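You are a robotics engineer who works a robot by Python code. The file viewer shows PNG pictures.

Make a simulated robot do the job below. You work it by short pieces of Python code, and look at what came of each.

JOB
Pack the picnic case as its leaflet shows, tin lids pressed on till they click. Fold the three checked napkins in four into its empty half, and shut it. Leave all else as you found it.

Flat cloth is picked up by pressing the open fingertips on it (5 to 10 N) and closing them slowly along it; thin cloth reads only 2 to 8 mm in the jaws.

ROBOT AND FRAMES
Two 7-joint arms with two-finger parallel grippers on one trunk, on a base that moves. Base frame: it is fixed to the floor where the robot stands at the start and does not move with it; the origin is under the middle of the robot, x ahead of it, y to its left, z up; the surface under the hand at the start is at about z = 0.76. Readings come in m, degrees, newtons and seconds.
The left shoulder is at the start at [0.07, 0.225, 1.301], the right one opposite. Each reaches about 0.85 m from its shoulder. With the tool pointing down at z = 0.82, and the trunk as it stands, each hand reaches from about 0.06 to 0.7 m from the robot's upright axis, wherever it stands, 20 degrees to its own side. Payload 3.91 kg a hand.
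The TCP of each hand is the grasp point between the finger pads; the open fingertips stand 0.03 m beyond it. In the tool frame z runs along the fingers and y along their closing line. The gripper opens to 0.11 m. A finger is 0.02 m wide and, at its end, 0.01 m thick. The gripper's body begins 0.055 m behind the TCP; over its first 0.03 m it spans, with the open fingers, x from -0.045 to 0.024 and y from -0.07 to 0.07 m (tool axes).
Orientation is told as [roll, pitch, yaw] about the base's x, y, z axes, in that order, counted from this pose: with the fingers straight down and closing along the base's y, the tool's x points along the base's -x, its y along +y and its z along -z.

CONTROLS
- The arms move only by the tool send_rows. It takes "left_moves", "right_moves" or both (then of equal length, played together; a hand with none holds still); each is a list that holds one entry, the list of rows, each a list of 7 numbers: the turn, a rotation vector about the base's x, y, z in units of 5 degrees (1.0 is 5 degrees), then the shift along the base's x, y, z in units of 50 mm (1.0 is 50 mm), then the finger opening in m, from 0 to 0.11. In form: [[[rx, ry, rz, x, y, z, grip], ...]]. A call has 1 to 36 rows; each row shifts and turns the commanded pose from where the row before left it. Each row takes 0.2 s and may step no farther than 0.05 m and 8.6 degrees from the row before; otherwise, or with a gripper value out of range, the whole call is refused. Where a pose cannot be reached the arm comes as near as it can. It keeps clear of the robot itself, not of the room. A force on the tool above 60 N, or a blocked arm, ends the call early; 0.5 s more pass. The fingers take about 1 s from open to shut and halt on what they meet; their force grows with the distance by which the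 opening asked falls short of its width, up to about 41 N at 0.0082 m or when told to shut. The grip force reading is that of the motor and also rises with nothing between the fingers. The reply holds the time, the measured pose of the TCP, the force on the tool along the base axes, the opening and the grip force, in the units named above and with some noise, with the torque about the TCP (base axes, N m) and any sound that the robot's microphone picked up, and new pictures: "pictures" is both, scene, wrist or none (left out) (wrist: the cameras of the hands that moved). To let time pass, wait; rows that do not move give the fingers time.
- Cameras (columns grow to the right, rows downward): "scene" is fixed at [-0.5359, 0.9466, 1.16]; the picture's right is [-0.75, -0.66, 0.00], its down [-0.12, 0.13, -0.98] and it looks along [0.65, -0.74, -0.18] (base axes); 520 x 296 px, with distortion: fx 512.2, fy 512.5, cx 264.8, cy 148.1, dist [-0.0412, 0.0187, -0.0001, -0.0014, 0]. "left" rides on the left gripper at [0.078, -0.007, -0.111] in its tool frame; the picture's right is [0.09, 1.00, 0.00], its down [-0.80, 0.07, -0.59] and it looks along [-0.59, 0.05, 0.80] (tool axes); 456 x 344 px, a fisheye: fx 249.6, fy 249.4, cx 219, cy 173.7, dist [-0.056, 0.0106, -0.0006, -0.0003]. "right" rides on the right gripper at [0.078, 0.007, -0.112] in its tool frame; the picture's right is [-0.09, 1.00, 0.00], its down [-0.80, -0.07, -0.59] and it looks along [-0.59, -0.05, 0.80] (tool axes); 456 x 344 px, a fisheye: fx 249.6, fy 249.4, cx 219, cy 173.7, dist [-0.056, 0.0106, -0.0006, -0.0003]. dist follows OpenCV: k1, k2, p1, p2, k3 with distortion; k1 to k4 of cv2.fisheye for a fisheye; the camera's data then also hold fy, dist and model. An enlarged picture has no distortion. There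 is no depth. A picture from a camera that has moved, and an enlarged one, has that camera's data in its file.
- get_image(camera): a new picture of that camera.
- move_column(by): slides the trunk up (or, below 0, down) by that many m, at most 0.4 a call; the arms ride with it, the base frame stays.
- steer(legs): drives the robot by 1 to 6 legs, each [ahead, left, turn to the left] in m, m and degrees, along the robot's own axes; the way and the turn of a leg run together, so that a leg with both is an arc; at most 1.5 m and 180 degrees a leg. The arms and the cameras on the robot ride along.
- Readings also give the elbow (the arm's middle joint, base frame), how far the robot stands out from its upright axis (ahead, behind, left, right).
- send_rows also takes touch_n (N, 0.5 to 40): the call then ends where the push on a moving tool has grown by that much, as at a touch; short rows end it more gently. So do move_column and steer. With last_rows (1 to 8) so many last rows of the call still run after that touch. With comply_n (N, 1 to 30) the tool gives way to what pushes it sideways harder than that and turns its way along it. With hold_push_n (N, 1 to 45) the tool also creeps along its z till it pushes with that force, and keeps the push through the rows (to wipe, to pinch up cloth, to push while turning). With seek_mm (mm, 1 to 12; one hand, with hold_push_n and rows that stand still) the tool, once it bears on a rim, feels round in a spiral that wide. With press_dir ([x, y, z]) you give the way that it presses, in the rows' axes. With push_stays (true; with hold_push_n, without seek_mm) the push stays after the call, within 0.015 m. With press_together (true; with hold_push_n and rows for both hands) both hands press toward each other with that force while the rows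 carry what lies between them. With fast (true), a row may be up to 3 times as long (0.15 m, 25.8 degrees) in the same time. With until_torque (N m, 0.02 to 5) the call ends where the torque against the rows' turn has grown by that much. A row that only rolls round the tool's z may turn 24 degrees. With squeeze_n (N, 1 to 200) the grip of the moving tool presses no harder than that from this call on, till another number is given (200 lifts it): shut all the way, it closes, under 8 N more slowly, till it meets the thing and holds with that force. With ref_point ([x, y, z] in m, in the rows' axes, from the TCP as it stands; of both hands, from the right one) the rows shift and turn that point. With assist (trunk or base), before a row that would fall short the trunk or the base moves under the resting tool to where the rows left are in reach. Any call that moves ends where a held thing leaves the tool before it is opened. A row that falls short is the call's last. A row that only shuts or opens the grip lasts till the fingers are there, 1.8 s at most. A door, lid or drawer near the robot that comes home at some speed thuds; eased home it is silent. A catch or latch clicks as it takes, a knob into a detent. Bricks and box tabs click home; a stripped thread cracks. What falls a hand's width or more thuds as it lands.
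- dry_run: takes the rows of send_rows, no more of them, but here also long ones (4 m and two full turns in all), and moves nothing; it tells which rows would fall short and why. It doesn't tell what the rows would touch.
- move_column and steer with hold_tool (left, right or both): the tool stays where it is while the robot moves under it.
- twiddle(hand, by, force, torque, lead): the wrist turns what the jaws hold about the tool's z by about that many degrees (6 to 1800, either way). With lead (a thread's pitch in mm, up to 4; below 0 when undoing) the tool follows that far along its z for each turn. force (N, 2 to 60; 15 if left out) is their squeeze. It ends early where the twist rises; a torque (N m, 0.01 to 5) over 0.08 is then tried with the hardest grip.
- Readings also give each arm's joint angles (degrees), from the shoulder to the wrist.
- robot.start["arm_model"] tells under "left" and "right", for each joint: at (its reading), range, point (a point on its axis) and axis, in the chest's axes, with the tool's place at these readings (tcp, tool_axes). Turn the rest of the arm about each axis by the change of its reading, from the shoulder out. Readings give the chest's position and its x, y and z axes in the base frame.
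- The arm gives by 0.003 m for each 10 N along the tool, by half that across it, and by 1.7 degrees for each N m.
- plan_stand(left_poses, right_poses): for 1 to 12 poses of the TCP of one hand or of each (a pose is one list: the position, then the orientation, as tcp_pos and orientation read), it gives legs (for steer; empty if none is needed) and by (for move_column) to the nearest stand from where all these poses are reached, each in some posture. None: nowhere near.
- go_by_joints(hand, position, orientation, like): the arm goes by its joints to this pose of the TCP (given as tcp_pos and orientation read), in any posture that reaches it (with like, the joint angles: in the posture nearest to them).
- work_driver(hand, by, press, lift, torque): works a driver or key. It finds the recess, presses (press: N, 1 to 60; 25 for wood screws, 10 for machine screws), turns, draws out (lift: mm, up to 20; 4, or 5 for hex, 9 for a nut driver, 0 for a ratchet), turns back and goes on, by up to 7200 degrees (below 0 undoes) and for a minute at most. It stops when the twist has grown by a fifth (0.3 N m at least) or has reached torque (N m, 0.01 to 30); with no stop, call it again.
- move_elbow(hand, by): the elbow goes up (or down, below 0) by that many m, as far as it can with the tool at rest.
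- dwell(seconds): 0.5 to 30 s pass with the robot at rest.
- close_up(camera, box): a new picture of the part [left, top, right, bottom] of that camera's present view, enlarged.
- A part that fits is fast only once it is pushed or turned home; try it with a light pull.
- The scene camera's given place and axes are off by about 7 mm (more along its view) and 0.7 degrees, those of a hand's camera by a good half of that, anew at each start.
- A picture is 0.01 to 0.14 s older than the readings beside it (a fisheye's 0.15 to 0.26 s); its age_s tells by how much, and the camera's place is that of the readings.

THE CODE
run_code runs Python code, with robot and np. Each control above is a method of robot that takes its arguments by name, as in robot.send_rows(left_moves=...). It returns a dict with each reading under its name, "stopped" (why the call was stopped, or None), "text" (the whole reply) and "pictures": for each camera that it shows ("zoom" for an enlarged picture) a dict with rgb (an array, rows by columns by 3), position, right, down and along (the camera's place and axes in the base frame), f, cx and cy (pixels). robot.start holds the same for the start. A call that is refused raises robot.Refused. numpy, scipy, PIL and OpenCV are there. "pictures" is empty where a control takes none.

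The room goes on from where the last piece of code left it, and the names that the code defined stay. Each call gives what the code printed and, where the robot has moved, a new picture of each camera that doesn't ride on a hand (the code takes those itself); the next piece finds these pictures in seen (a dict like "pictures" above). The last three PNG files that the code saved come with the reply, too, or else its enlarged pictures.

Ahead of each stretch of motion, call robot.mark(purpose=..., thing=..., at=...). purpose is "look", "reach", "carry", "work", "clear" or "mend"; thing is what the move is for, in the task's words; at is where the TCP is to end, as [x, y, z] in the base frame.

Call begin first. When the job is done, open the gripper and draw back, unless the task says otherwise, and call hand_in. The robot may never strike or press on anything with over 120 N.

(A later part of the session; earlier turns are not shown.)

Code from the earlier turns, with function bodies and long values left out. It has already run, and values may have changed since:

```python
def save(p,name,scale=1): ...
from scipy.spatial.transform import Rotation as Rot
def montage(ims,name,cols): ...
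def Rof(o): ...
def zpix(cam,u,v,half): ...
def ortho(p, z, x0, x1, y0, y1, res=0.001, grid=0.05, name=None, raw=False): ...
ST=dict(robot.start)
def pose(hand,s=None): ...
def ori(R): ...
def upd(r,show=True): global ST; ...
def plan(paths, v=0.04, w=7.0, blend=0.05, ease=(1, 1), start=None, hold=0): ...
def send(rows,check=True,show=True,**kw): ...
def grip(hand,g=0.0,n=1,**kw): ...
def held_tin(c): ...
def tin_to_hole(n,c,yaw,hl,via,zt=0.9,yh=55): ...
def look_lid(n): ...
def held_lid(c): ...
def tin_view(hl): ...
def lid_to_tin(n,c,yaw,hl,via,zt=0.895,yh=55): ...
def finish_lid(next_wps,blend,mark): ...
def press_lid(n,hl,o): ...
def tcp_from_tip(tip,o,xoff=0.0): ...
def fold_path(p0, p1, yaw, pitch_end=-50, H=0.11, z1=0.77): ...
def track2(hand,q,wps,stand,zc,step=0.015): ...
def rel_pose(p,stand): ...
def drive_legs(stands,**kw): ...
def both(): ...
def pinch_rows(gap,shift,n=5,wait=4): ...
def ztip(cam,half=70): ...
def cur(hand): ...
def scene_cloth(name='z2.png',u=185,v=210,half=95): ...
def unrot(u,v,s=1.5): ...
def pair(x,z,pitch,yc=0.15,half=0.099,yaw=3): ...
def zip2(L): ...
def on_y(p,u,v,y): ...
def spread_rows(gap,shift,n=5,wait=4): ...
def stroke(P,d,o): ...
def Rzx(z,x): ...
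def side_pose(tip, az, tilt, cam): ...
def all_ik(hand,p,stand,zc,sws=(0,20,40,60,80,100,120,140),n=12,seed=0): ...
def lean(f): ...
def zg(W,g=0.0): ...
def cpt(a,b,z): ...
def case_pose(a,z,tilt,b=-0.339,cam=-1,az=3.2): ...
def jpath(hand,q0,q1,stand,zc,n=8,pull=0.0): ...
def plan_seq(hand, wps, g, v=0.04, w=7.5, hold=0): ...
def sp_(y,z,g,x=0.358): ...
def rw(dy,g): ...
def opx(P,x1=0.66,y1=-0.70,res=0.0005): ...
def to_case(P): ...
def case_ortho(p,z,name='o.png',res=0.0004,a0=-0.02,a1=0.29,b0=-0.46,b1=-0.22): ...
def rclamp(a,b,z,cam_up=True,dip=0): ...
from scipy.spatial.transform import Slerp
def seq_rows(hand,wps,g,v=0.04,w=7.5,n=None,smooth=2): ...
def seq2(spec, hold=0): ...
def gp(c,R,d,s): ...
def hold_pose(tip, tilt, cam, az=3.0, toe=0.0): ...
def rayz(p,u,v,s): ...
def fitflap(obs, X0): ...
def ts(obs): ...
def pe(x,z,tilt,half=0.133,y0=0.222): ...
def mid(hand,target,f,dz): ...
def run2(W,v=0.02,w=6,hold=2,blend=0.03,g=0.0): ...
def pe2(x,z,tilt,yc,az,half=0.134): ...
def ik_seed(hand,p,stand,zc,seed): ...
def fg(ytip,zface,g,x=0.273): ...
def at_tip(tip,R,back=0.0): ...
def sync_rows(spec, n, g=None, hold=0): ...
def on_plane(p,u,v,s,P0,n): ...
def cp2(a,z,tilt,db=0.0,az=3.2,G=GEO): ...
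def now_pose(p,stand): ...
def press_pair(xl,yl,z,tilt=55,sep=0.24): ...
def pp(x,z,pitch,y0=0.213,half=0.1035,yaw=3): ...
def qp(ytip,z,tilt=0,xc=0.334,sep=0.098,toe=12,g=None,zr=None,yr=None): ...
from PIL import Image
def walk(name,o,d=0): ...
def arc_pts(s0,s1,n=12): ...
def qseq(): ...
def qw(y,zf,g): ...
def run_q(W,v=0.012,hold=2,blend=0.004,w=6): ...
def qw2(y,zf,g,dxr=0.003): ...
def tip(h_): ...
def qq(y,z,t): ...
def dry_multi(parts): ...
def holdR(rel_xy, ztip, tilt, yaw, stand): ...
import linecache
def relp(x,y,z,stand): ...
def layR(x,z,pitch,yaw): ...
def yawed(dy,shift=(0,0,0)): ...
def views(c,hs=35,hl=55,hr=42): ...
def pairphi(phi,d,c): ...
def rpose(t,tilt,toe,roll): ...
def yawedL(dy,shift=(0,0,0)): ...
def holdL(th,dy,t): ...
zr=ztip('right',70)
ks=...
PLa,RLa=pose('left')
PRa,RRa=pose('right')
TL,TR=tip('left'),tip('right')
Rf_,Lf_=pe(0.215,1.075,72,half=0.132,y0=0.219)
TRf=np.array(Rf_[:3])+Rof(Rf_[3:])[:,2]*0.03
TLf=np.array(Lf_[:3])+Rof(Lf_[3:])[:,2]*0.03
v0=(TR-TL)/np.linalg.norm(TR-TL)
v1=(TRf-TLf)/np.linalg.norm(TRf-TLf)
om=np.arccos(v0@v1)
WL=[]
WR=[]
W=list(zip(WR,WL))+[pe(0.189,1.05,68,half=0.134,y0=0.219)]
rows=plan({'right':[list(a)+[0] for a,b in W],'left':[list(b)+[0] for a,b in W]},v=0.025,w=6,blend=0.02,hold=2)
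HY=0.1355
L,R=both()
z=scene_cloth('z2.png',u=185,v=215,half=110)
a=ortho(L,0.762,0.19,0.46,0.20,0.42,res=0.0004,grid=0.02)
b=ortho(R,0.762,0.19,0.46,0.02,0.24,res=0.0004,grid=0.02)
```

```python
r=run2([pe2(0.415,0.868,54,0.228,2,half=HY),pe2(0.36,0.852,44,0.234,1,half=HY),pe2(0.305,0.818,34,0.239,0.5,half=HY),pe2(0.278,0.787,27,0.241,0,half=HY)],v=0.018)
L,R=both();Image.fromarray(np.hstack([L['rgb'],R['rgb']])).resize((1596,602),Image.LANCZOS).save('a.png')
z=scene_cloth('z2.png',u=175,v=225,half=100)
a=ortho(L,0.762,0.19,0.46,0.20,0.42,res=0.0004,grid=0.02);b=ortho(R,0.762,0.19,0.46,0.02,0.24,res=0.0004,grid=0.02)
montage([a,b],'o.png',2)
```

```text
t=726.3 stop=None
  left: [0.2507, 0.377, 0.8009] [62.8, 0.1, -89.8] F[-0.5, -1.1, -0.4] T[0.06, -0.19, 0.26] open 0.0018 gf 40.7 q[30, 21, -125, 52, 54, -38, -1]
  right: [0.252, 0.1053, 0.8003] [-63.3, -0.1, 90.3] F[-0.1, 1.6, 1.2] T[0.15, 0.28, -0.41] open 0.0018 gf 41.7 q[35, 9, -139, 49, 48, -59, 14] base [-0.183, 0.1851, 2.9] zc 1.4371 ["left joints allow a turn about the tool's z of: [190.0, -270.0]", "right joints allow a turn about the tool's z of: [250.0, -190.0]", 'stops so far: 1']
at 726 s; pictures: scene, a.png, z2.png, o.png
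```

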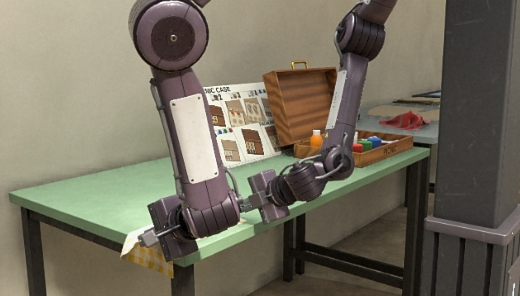

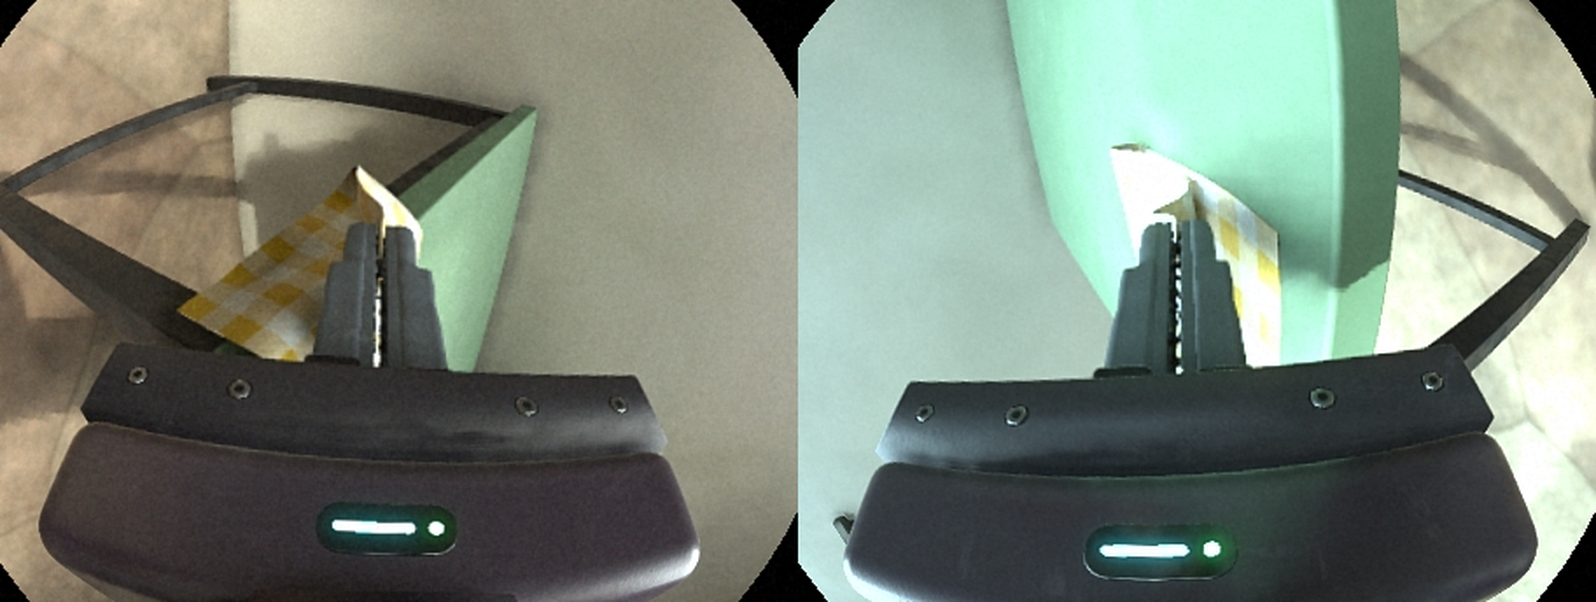

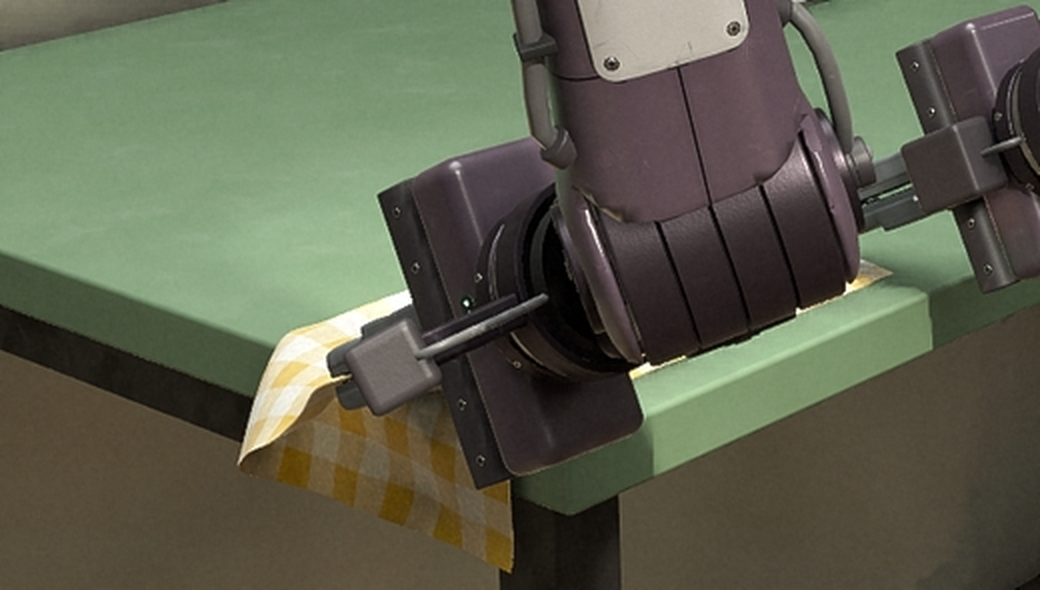

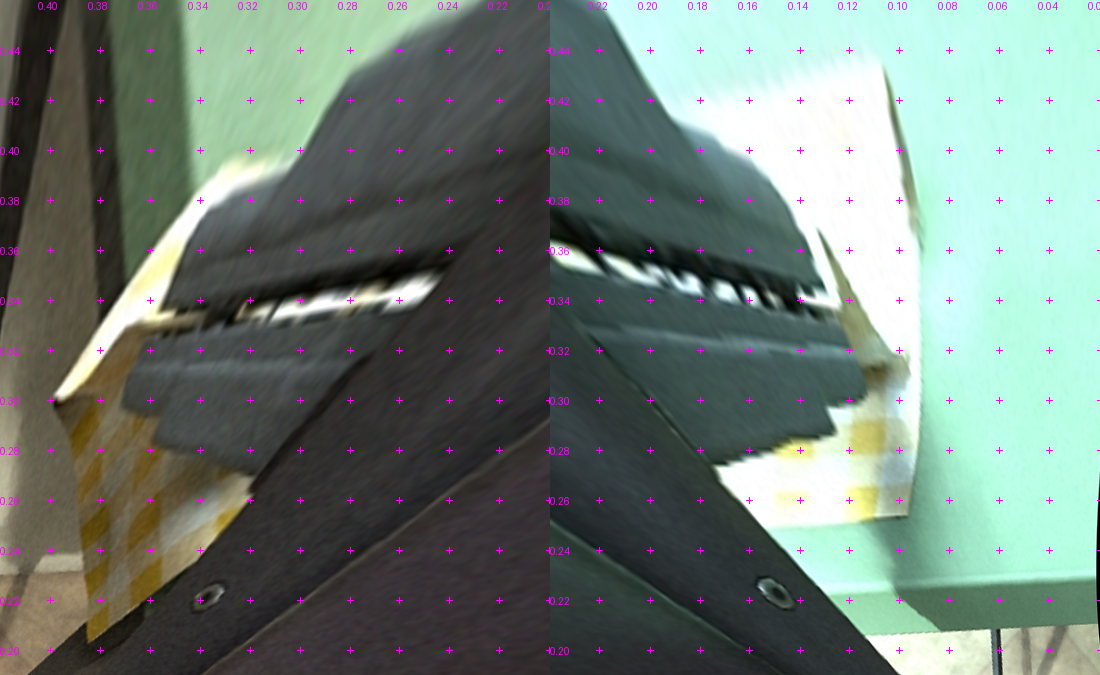

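```python
Wf=(hold_pose([0.273,0.1065,0.7795],25,-1,az=0),hold_pose([0.273,0.373,0.766],25,1,az=0))
r=run2([Wf],v=0.01,hold=0)
robot.mark(purpose='clear',thing='yellow napkin',at=[0.175,0.24,0.845])
r=send({'left':[[0,0,0,0,0,0,0.013]]*2,'right':[[0,0,0,0,0,0,0.013]]*2},check=False)
r=run2([(hold_pose([0.236,0.1065,0.785],25,-1,az=0),hold_pose([0.236,0.373,0.776],25,1,az=0)),(hold_pose([0.205,0.115,0.835],27,-1,az=1),hold_pose([0.205,0.365,0.835],27,1,az=1))],v=0.015,g=0.014,blend=0.02,hold=1)
L,R=both();Image.fromarray(np.hstack([L['rgb'],R['rgb']])).resize((1596,602),Image.LANCZOS).save('a.png')
z=scene_cloth('z2.png',u=175,v=230,half=90)
a=ortho(L,0.764,0.19,0.46,0.20,0.42,res=0.0004,grid=0.02);b=ortho(R,0.764,0.19,0.46,0.02,0.24,res=0.0004,grid=0.02)
montage([a,b],'o.png',2)
```

```text
t=727.5 stop=None
  left: [0.246, 0.3729, 0.7789] [65.2, -0.1, -89.9] F[-0.4, -0.8, -0.3] T[0.23, -0.02, 0.17] open 0.0018 gf 40.5 q[25, 14, -125, 37, 55, -36, 4]
  right: [0.2452, 0.1065, 0.7921] [-65.0, 0.2, 89.8] F[-1.1, 1.5, 1.5] T[0.23, 0.29, -0.39] open 0.0018 gf 41.1 q[29, 7, -134, 42, 52, -55, 8] base [-0.183, 0.1851, 2.9] zc 1.4365 ["left joints allow a turn about the tool's z of: [190.0, -280.0]", "right joints allow a turn about the tool's z of: [250.0, -190.0]", 'stops so far: 1']
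t=728.5 stop=None
  left: [0.2462, 0.3726, 0.7789] [65.1, -0.1, -89.9] F[-0.7, -1.1, -0.3] T[0.08, -0.13, 0.14] open 0.0127 gf 0.1 q[25, 14, -125, 37, 54, -36, 4]
  right: [0.2455, 0.1061, 0.7923] [-64.9, 0.2, 89.8] F[-2.4, 1.4, 1.1] T[0.21, 0.14, -0.35] open 0.0127 gf 0.1 q[29, 7, -134, 42, 52, -55, 8] base [-0.183, 0.1851, 2.9] zc 1.4364 ["left joints allow a turn about the tool's z of: [190.0, -280.0]", "right joints allow a turn about the tool's z of: [250.0, -190.0]", 'stops so far: 1']
t=730.7 stop=None
  left: [0.1784, 0.365, 0.8487] [63.3, 0.1, -89.3] F[1.1, 0.4, -0.2] T[-0.1, 0.07, -0.02] open 0.0127 gf 0.1 q[25, 29, -121, 72, 71, -38, -24]
  right: [0.1782, 0.1147, 0.8493] [-63.0, -0.1, 90.8] F[-2.1, 1.5, 2.7] T[-0.03, 0.38, -0.32] open 0.0127 gf 0.1 q[21, 17, -118, 66, 76, -46, -30] base [-0.183, 0.1851, 2.9] zc 1.4364 ["left joints allow a turn about the tool's z of: [160.0, -270.0]", "right joints allow a turn about the tool's z of: [260.0, -160.0]", 'stops so far: 1']
at 731 s; pictures: scene, a.png, z2.png, o.png
```

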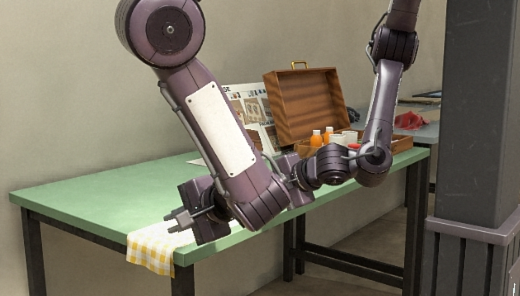

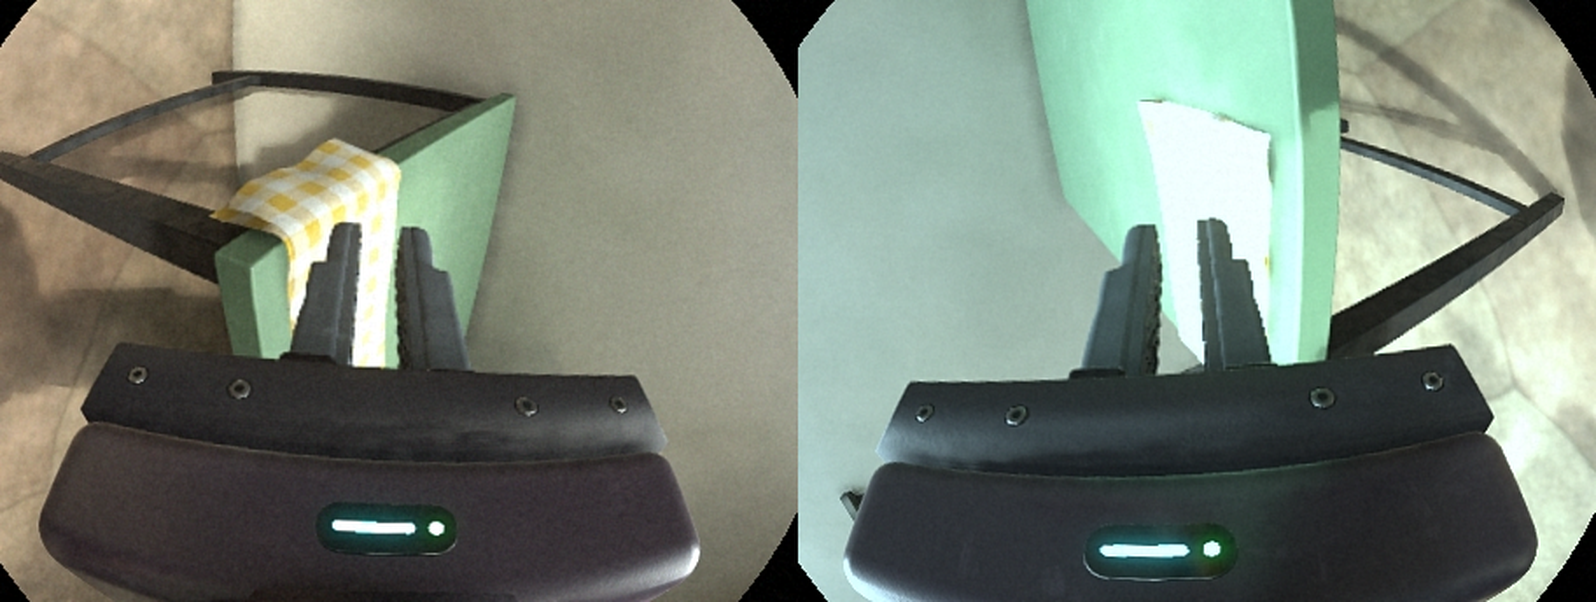

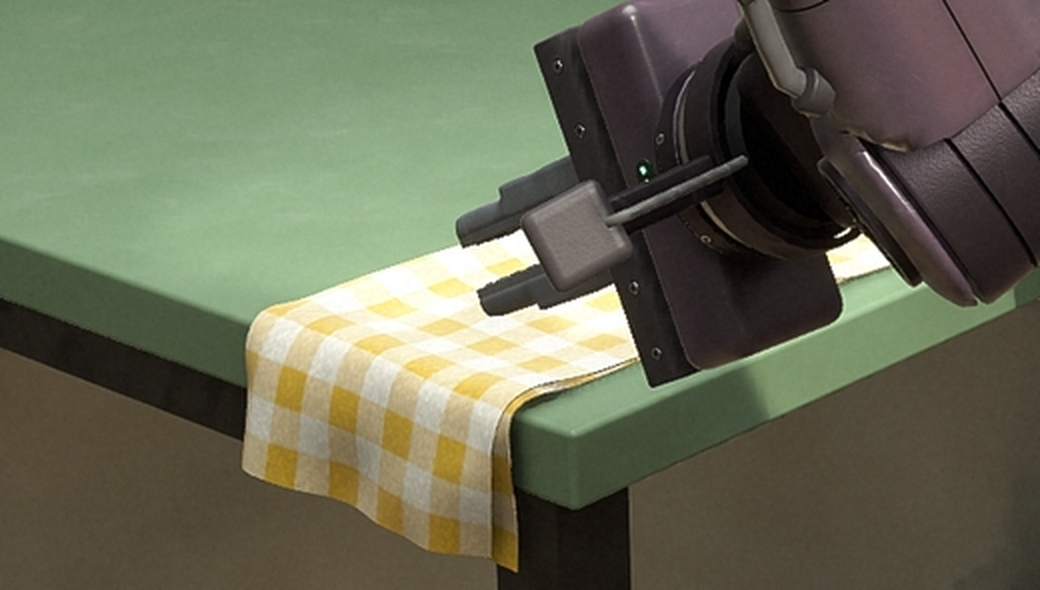

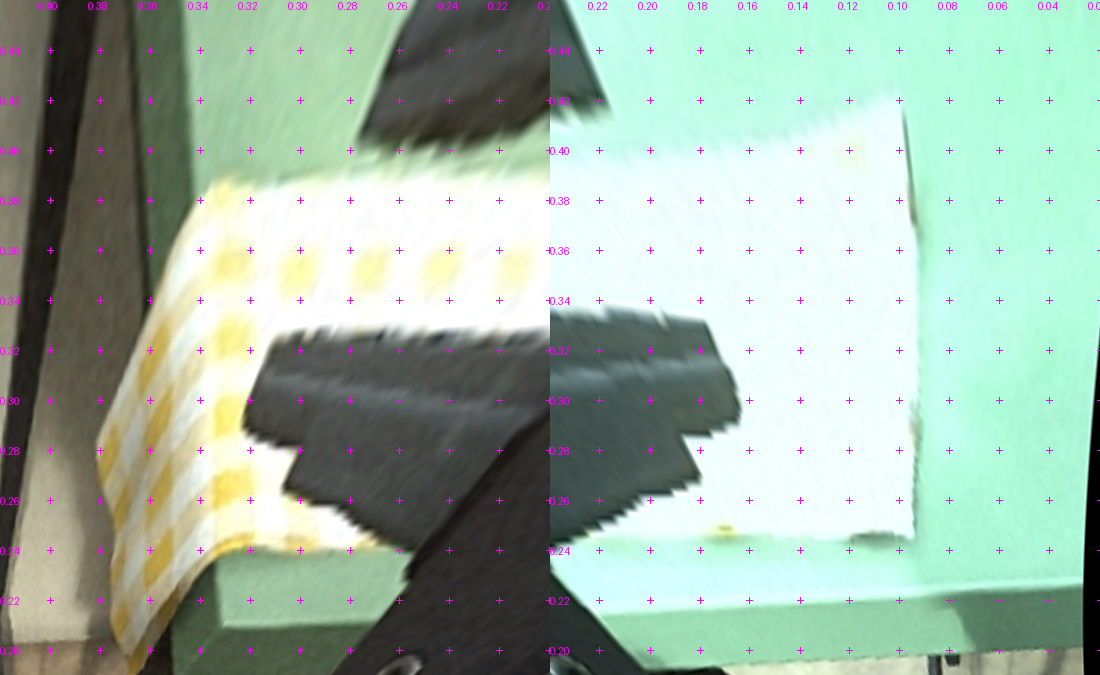

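```python
QS=(0.292,0.89,-87);ZQ=1.222;dzq=ST['chest position'][2]-ZQ
robot.mark(purpose='reach',thing='yellow napkin, overhanging end',at=[0.32,0.36,0.735])
W=[qp(0.455,0.895,14,xc=0.323,sep=0.17,toe=6),qp(0.405,0.735+dzq,0,xc=0.323)]
Wn=[(now_pose(a,QS),now_pose(b,QS)) for a,b in W]
rows=plan({'right':[list(a)+[0.07] for a,b in Wn],'left':[list(b)+[0.07] for a,b in Wn]},v=0.035,w=7,blend=0.04)
r=send(rows)
z=scene_cloth('z1.png',u=175,v=230,half=90)
r=drive_legs([(-0.05,0.60,-42),QS])
a,b=both();A1,B1=a,b
Image.fromarray(np.hstack([a['rgb'],b['rgb']])).resize((1596,602),Image.LANCZOS).save('a.png')
z=scene_cloth('z2.png',u=175,v=235,half=90);ZS1=z;ZS1['cam']='scene'
```

```text
t=732.8 stop=None
  left: [0.2693, 0.265, 0.9493] [90.0, 0.1, -99.0] F[-0.5, -1.9, 0.0] T[-0.07, 0.01, 0.4] open 0.0697 gf 0.0 q[18, 19, -96, 63, 74, -6, -41]
  right: [0.2757, 0.1547, 0.9489] [-90.0, -0.1, 105.0] F[-3.2, 0.9, 1.2] T[0.26, 0.36, -0.29] open 0.0699 gf 0.2 q[18, 18, -96, 63, 74, -6, -41] base [-0.183, 0.1851, 2.9] zc 1.4362 ["left joints allow a turn about the tool's z of: [140.0, -270.0]", "right joints allow a turn about the tool's z of: [270.0, -140.0]", 'stops so far: 1']
t=738.3 stop=None
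  left: [0.3739, 0.4255, 0.9489] [89.8, 0.1, 170.2] F[-1.7, 1.1, 0.2] T[0.0, 0.0, 0.48] open 0.0697 gf 0.0 q[18, 19, -96, 63, 74, -6, -41]
  right: [0.2633, 0.4208, 0.9483] [-90.0, -0.1, 14.1] F[1.3, 2.3, 3.2] T[0.61, -0.1, -0.47] open 0.0699 gf 0.1 q[18, 18, -96, 63, 74, -6, -41] base [0.3001, 0.8852, -87.9] zc 1.4362 ['stops so far: 1']
at 738 s; pictures: scene, z1.png, a.png, z2.png
```

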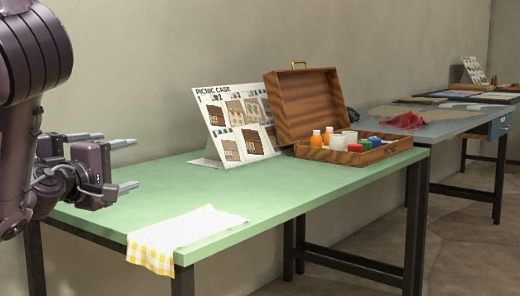

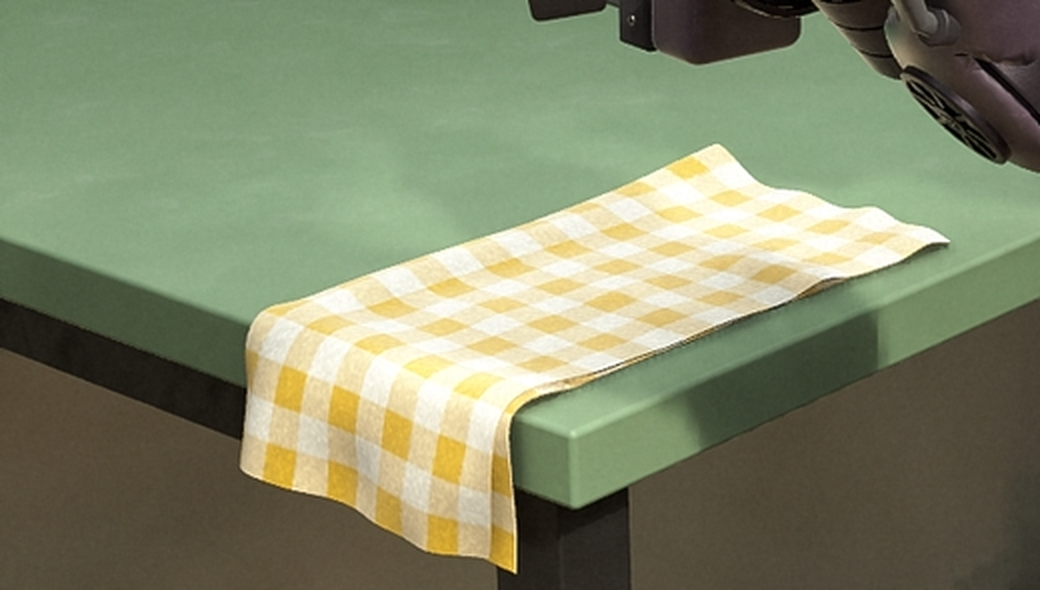

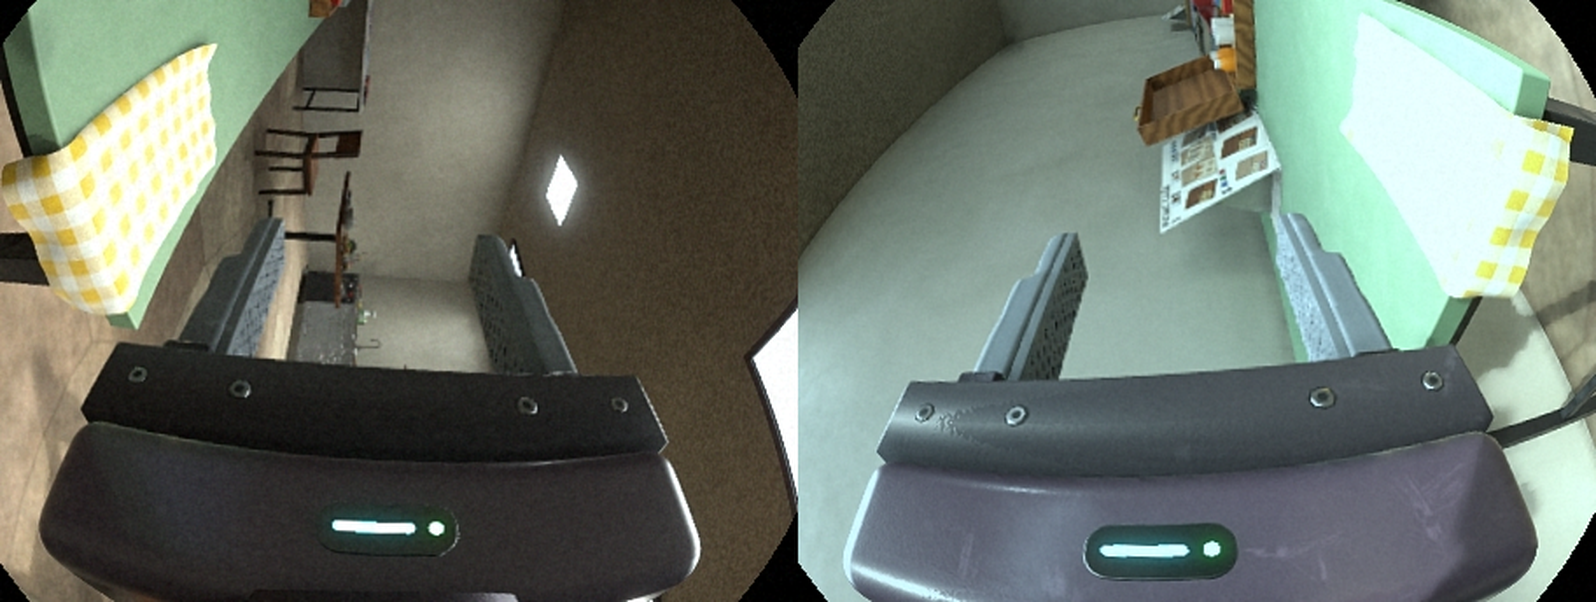

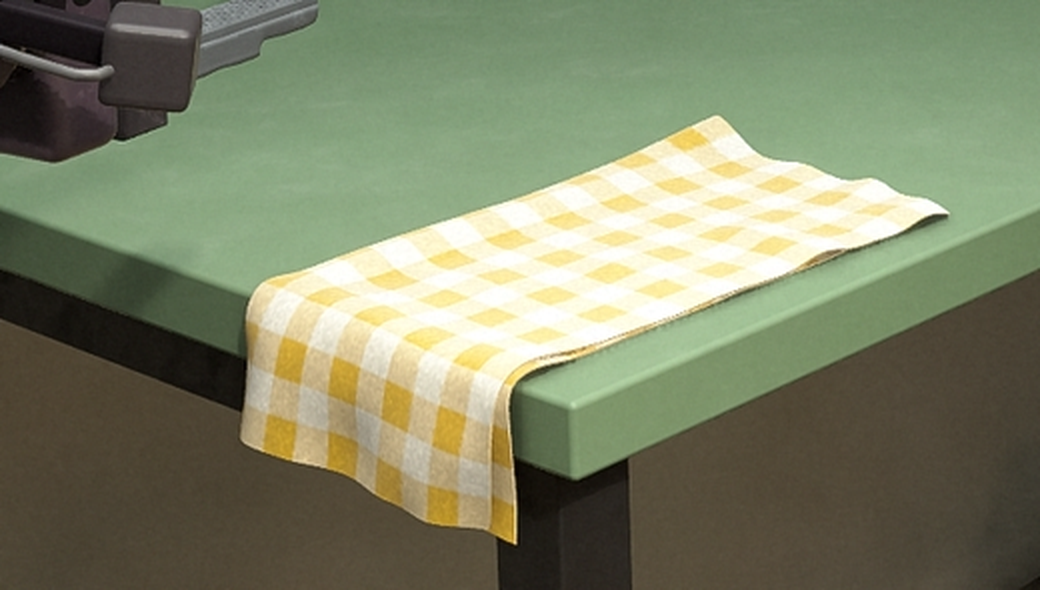

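```python
r=upd(robot.move_column(by=-0.215))
a,b=both();A2,B2=a,b
Image.fromarray(np.hstack([a['rgb'],b['rgb']])).resize((1596,602),Image.LANCZOS).save('a.png')
za=zpix('left',205,145,75);zb=zpix('right',232,135,75);za['cam']='left';zb['cam']='right'
montage([Image.fromarray(p['rgb']).resize((760,760),Image.LANCZOS) for p in(za,zb)],'m.png',2)
```

```text
t=741.3 stop=None
  left: [0.3757, 0.4266, 0.7347] [89.9, 0.1, 170.2] F[-0.9, 0.9, 0.4] T[0.18, 0.04, 0.41] open 0.0697 gf 0.0 q[18, 19, -96, 64, 74, -7, -42]
  right: [0.265, 0.4214, 0.734] [-90.0, -0.1, 14.1] F[0.7, 3.4, 2.2] T[0.72, 0.01, -0.28] open 0.0699 gf 0.2 q[18, 18, -96, 63, 74, -6, -41] base [0.3004, 0.8853, -87.9] zc 1.2203 ['stops so far: 1']
at 741 s; pictures: scene, a.png, m.png
```

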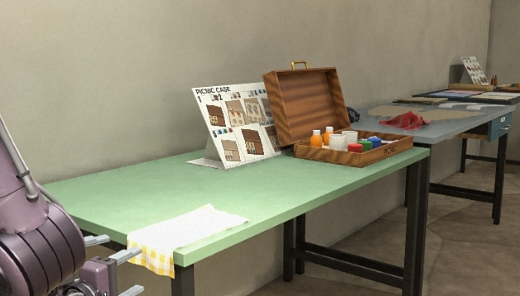

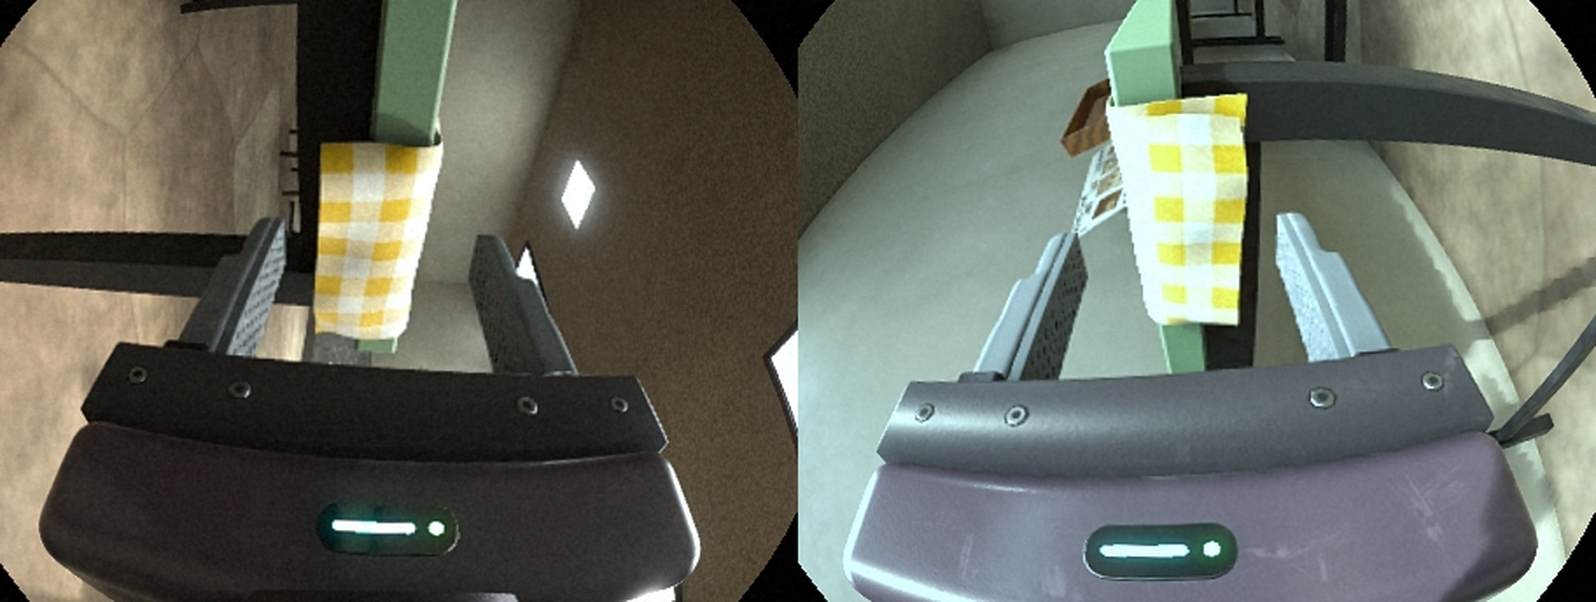

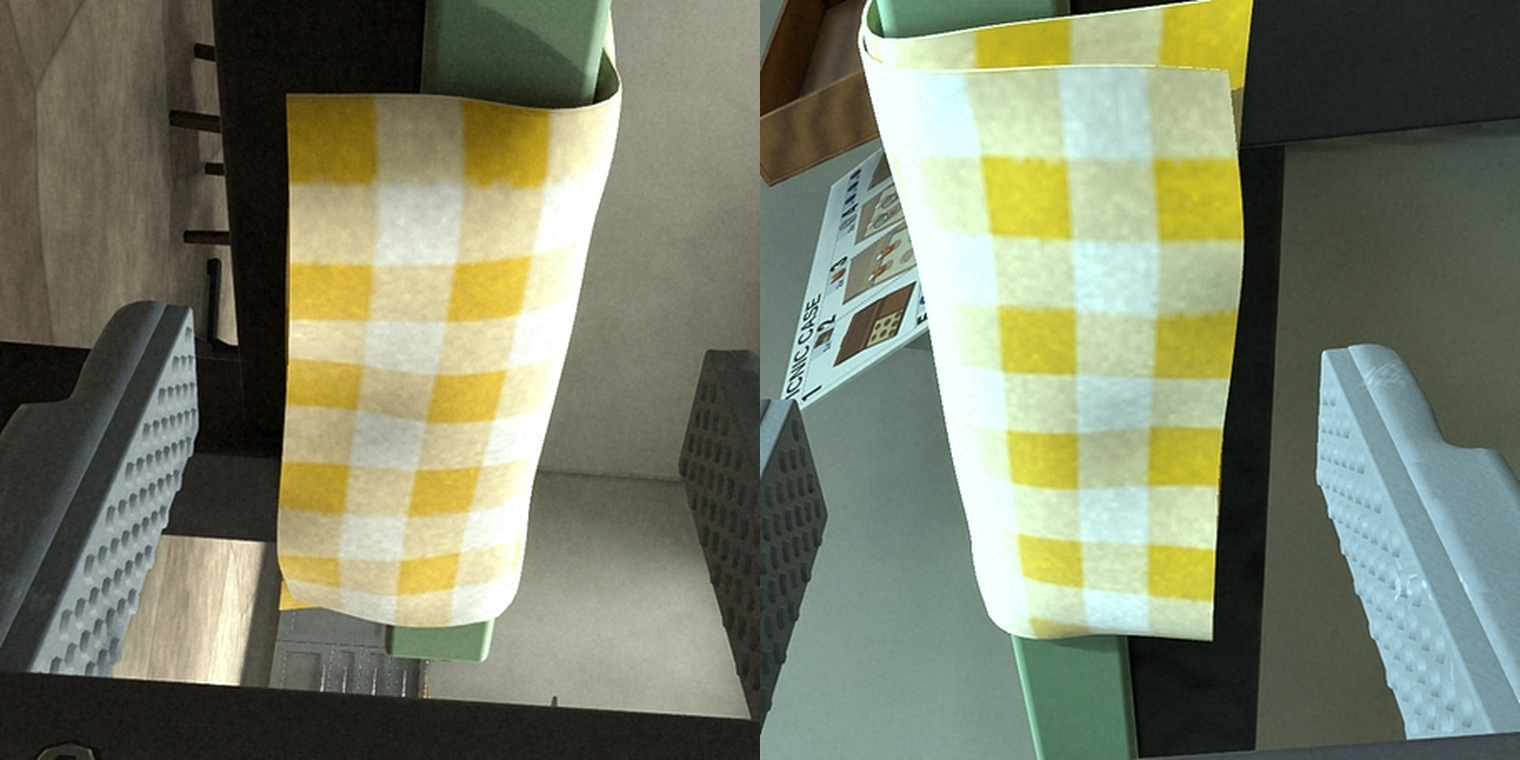

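```python
s_=760/za['rgb'].shape[0]
for nm,ul,ur in(('fold',(287,94),(453,639)),('8',(287,183),(455,595)),('7',(287,262),(456,548)),('6',(288,320),(460,485)),('4',(284,405),(471,376)),('3',(280,462),(478,310)),('2',(277,507),(483,240)),('1',(278,556),(479,157)),('0',(290,597),(468,71)),('low0',(280,610),(492,-3))):
    print(nm,*ts([(za,s_,*ul),(zb,s_,*ur)]))
```

```text
fold [0.3887 0.3453 0.7058] [0.0008 0.0008]
8 [0.3723 0.3445 0.7053] [0.0008 0.0008]
7 [0.356  0.3439 0.7051] [0.0009 0.0009]
6 [0.34   0.3398 0.7042] [0.0006 0.0006]
4 [0.3139 0.3349 0.7019] [0.0004 0.0004]
3 [0.2975 0.3354 0.7009] [0.0005 0.0005]
2 [0.2826 0.335  0.7   ] [0.0008 0.0008]
1 [0.2661 0.3356 0.7006] [0.0015 0.0015]
0 [0.2511 0.3359 0.703 ] [0.0012 0.0012]
low0 [0.2417 0.3327 0.6995] [0.0009 0.0009]
at 741 s; pictures: none, as the robot has not moved
```

```python
XR,XL=0.267,0.373
def hp(hand,y,zf,g,x=None):
    x=x or (XL if hand=='left' else XR)
    return hold_pose([x-(y-0.34)*0.052,y,zf+g/2],0,1 if hand=='left' else -1,az=-87,toe=12 if hand=='left' else -12)+[g]
G=0.088
W=[(hp('right',0.362,0.692,G),hp('left',0.367,0.695,G)),(hp('right',0.320,0.692,G),hp('left',0.3245,0.696,G))]
r=run_q(W,v=0.016,hold=0,blend=0.01)
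robot.mark(purpose='work',thing='yellow napkin, scoop up its end',at=[0.373,0.39,0.77])
r=send(plan({'left':[hp('left',0.3255,0.7065,G),hp('left',0.3355,0.7105,G),hp('left',0.3485,0.717,G),hp('left',0.3585,0.7265,G),hp('left',0.363,0.733,G)]},v=0.007,blend=0.003,hold=2))
def look2():
    za=zpix('left',205,150,75);zb=zpix('right',232,140,75);za['cam']='left';zb['cam']='right'
    montage([Image.fromarray(p['rgb']).resize((760,760),Image.LANCZOS) for p in(za,zb)],'m.png',2)
    z=scene_cloth('z2.png',145,252,55);z['cam']='scene';return za,zb,z
za,zb,zs=look2()
```

```text
t=743.1 stop=None
  left: [0.378, 0.3541, 0.7396] [89.9, 0.0, 171.2] F[-0.4, 0.4, -1.0] T[-0.19, 0.2, 0.2] open 0.0863 gf 0.0 q[23, 15, -91, 55, 66, -6, -37]
  right: [0.26, 0.3492, 0.7351] [-89.9, -0.1, 15.0] F[0.5, 2.0, 0.2] T[0.13, -0.02, -0.19] open 0.0871 gf 0.0 q[23, 16, -91, 55, 65, -4, -35] base [0.3004, 0.8853, -87.9] zc 1.2209 ["left joints allow a turn about the tool's z of: [160.0, -270.0]", "right joints allow a turn about the tool's z of: [270.0, -160.0]", 'stops so far: 1']
t=745.7 stop=None
  left: [0.3772, 0.3921, 0.7767] [90.2, -0.3, 170.8] F[-1.6, 0.6, -0.2] T[0.02, -0.02, 0.26] open 0.0863 gf 0.1 q[23, 23, -95, 73, 71, -11, -45]
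  right: [0.2602, 0.3493, 0.7351] [-89.9, -0.1, 15.0] F[0.6, 2.1, 0.1] T[0.12, -0.04, -0.18] open 0.0871 gf 0.1 q[23, 16, -91, 55, 65, -4, -35] base [0.3004, 0.8853, -87.9] zc 1.221 ["left joints allow a turn about the tool's z of: [130.0, -270.0]", 'stops so far: 1']
at 746 s; pictures: scene, m.png, z2.png
```

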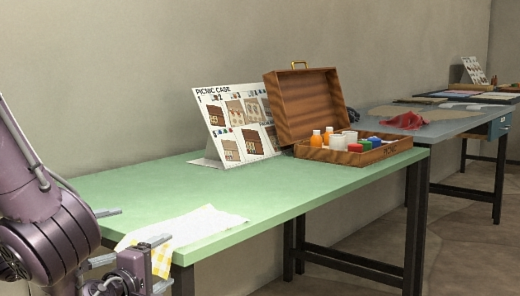

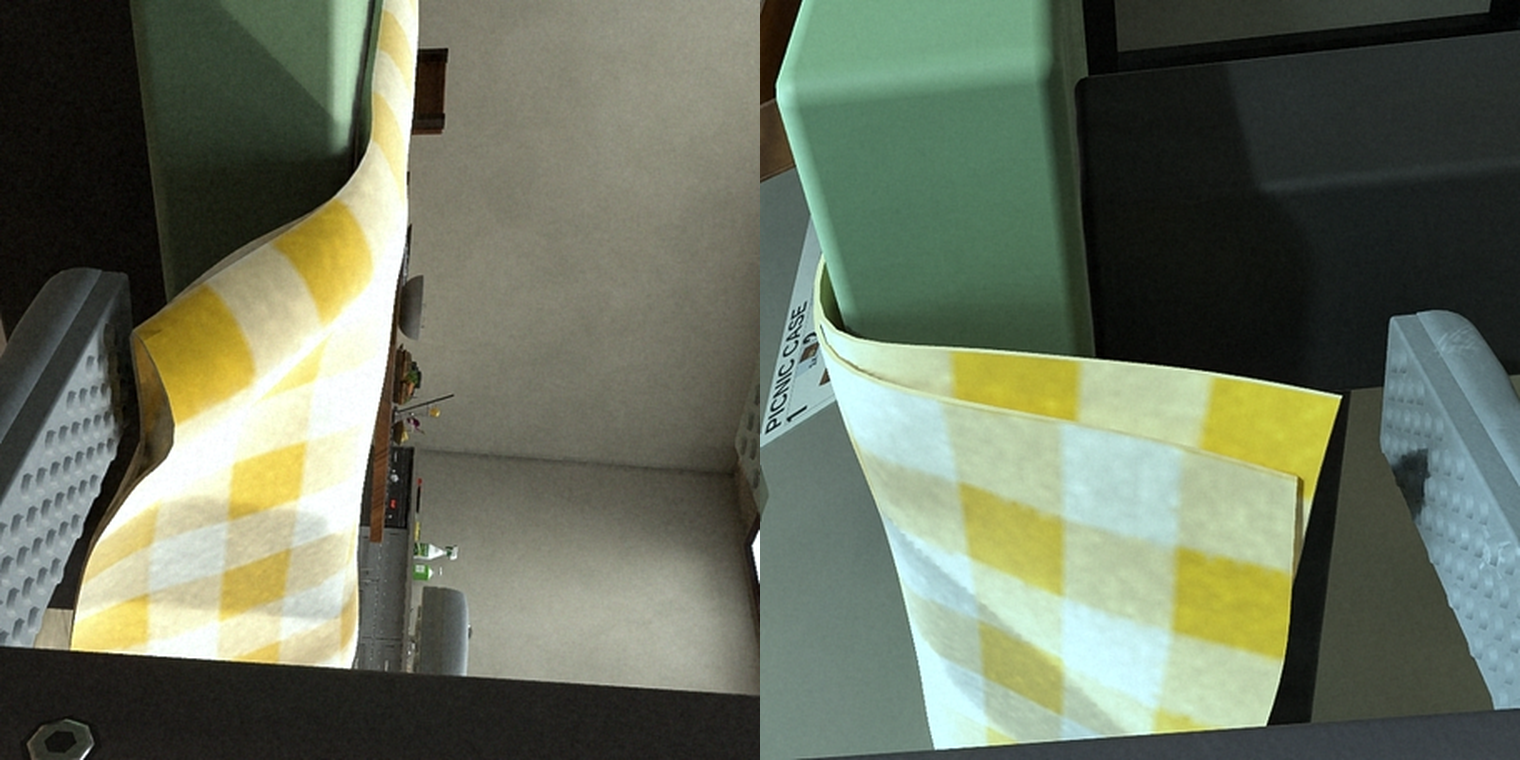

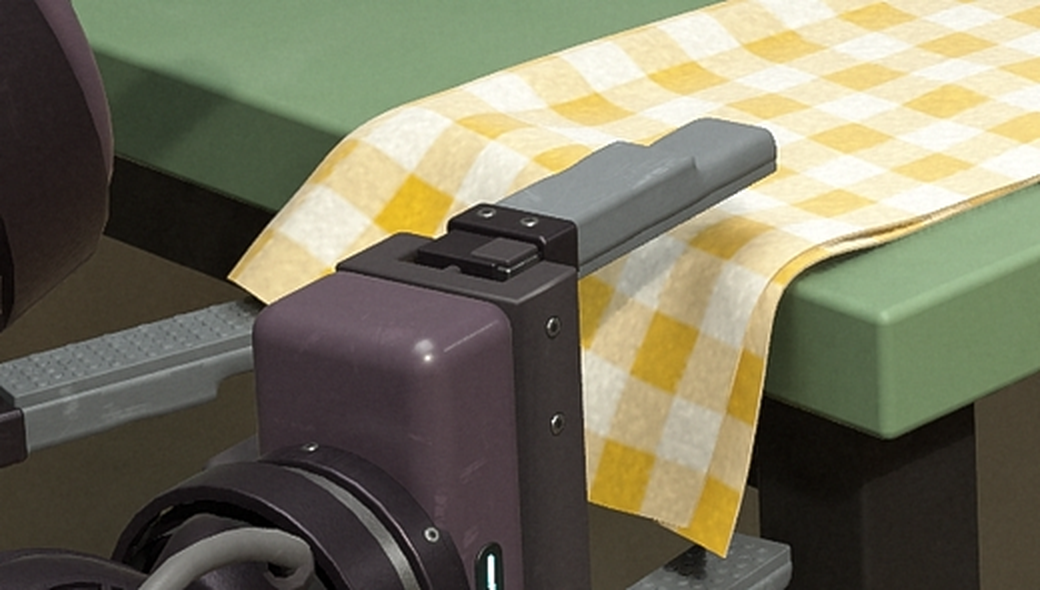

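```python
s_=760/za['rgb'].shape[0]
print('low',*ts([(zs,2,726,557),(zb,s_,582,396)]));print('top',*ts([(zs,2,686,528),(zb,s_,538,477)]));print('fold',*ts([(zs,2,229,279),(za,s_,135,332)]))
print(tip('left'),tip('right'))
```

```text
low [0.2439 0.3472 0.703 ] [0.0004 0.0004]
top [0.2535 0.3499 0.7076] [0.0001 0.0001]
fold [0.3852 0.3762 0.737 ] [0.0008 0.0008]
[0.3724 0.3625 0.7768] [0.268  0.3203 0.735 ]
at 746 s; pictures: none, as the robot has not moved
```

```python
Rw=[hp('right',0.3255,0.7045,G),hp('right',0.337,0.7105,G),hp('right',0.349,0.719,0.082),hp('right',0.358,0.7305,0.07),hp('right',0.363,0.744,0.052),hp('right',0.364,0.759,0.034)]
Lw=[hp('left',0.363,0.733,G),hp('left',0.363,0.733,0.08),hp('left',0.363,0.7335,0.072),hp('left',0.364,0.737,0.064),hp('left',0.3655,0.747,0.05),hp('left',0.365,0.759,0.034)]
r=run_q(list(zip(Rw,Lw)),v=0.007,blend=0.003,hold=2)
za,zb,zs=look2()
```

```text
t=748.5 stop=None
  left: [0.3764, 0.3949, 0.7764] [89.8, 0.2, 171.1] F[-1.0, 0.5, 0.0] T[0.01, 0.04, 0.09] open 0.0338 gf 0.1 q[22, 23, -95, 73, 72, -11, -46]
  right: [0.2579, 0.3929, 0.7761] [-89.8, 0.1, 14.9] F[-1.1, 0.3, 0.2] T[0.36, -0.11, 0.05] open 0.0343 gf 0.1 q[23, 25, -95, 75, 70, -10, -45] base [0.3004, 0.8853, -87.9] zc 1.2215 ["left joints allow a turn about the tool's z of: [130.0, -270.0]", "right joints allow a turn about the tool's z of: [270.0, -130.0]", 'stops so far: 1']
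at 749 s; pictures: scene, m.png, z2.png
```

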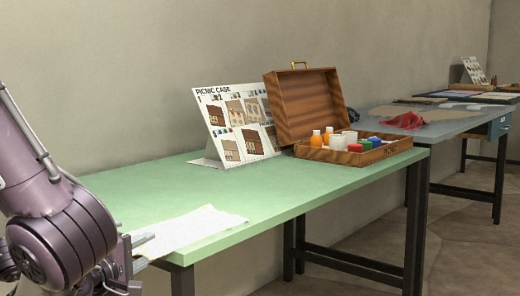

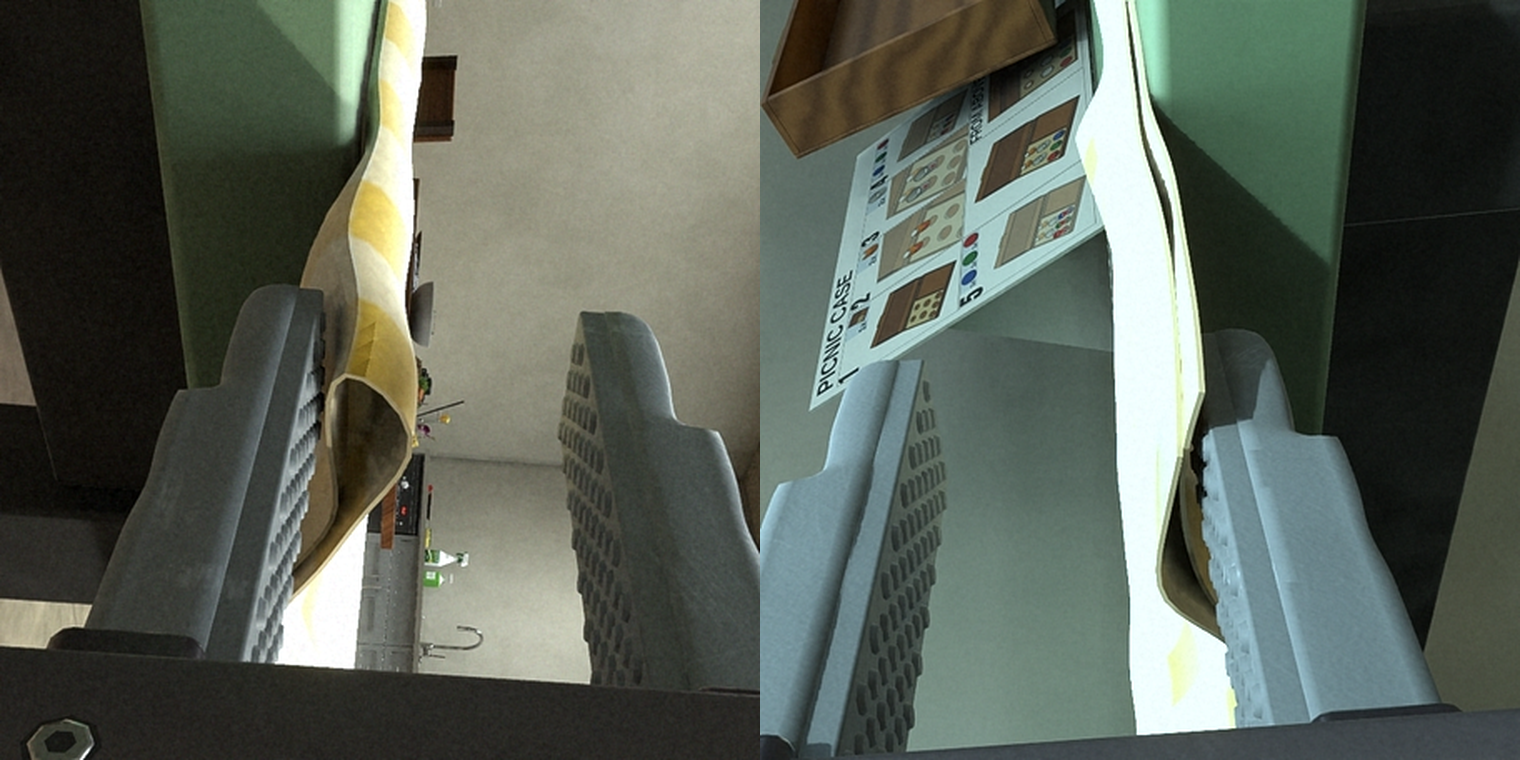

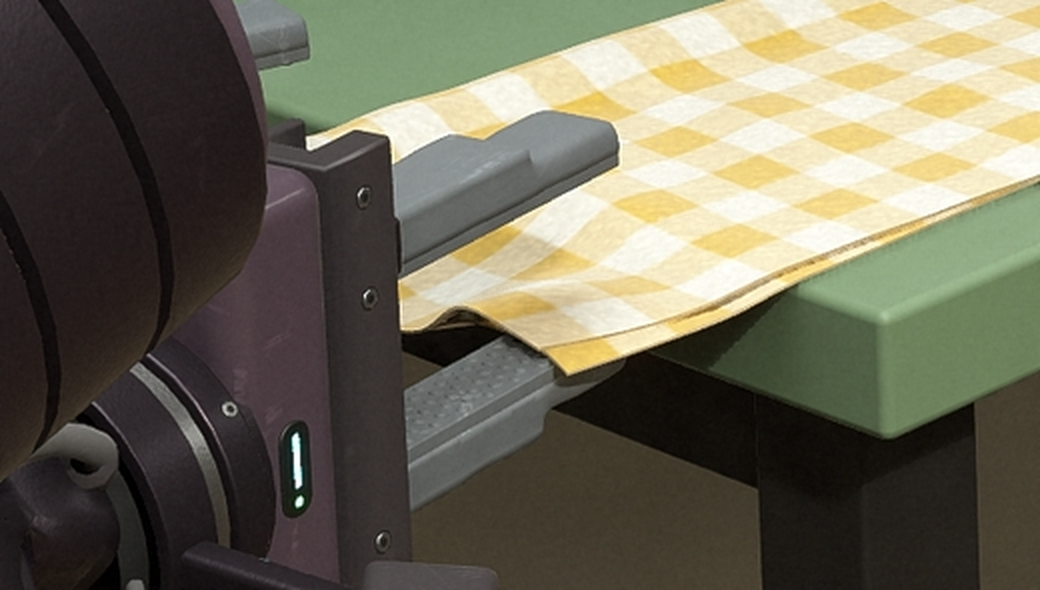

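```python
cl=[[0,0,0,0,0,-0.005/0.05,0.022],[0,0,0,0,0,-0.005/0.05,0.012],[0,0,0,0,0,-0.003/0.05,0.0],[0,0,0,0,0,0,0.0]]
r=send({'right':cl,'left':cl},check=False)
za,zb,zs=look2()
TL,TR=tip('left'),tip('right');print(TL,TR,np.linalg.norm(TL-TR))
```

```text
t=749.6 stop=None
  left: [0.3755, 0.3952, 0.7629] [89.7, 0.2, 171.1] F[-0.3, 1.0, 0.4] T[-0.04, -0.03, 0.25] open 0.0021 gf 40.9 q[22, 21, -95, 69, 71, -10, -44]
  right: [0.258, 0.3928, 0.7636] [-90.1, -0.1, 15.0] F[-0.6, 1.0, 2.8] T[0.67, -0.07, -0.07] open 0.0021 gf 41.4 q[22, 23, -95, 71, 70, -8, -43] base [0.3004, 0.8853, -87.9] zc 1.2215 ["left joints allow a turn about the tool's z of: [140.0, -270.0]", "right joints allow a turn about the tool's z of: [270.0, -140.0]", 'stops so far: 1']
[0.3709 0.3656 0.7627] [0.2658 0.3638 0.7637] 0.10511314800703808
at 750 s; pictures: scene, m.png, z2.png
```

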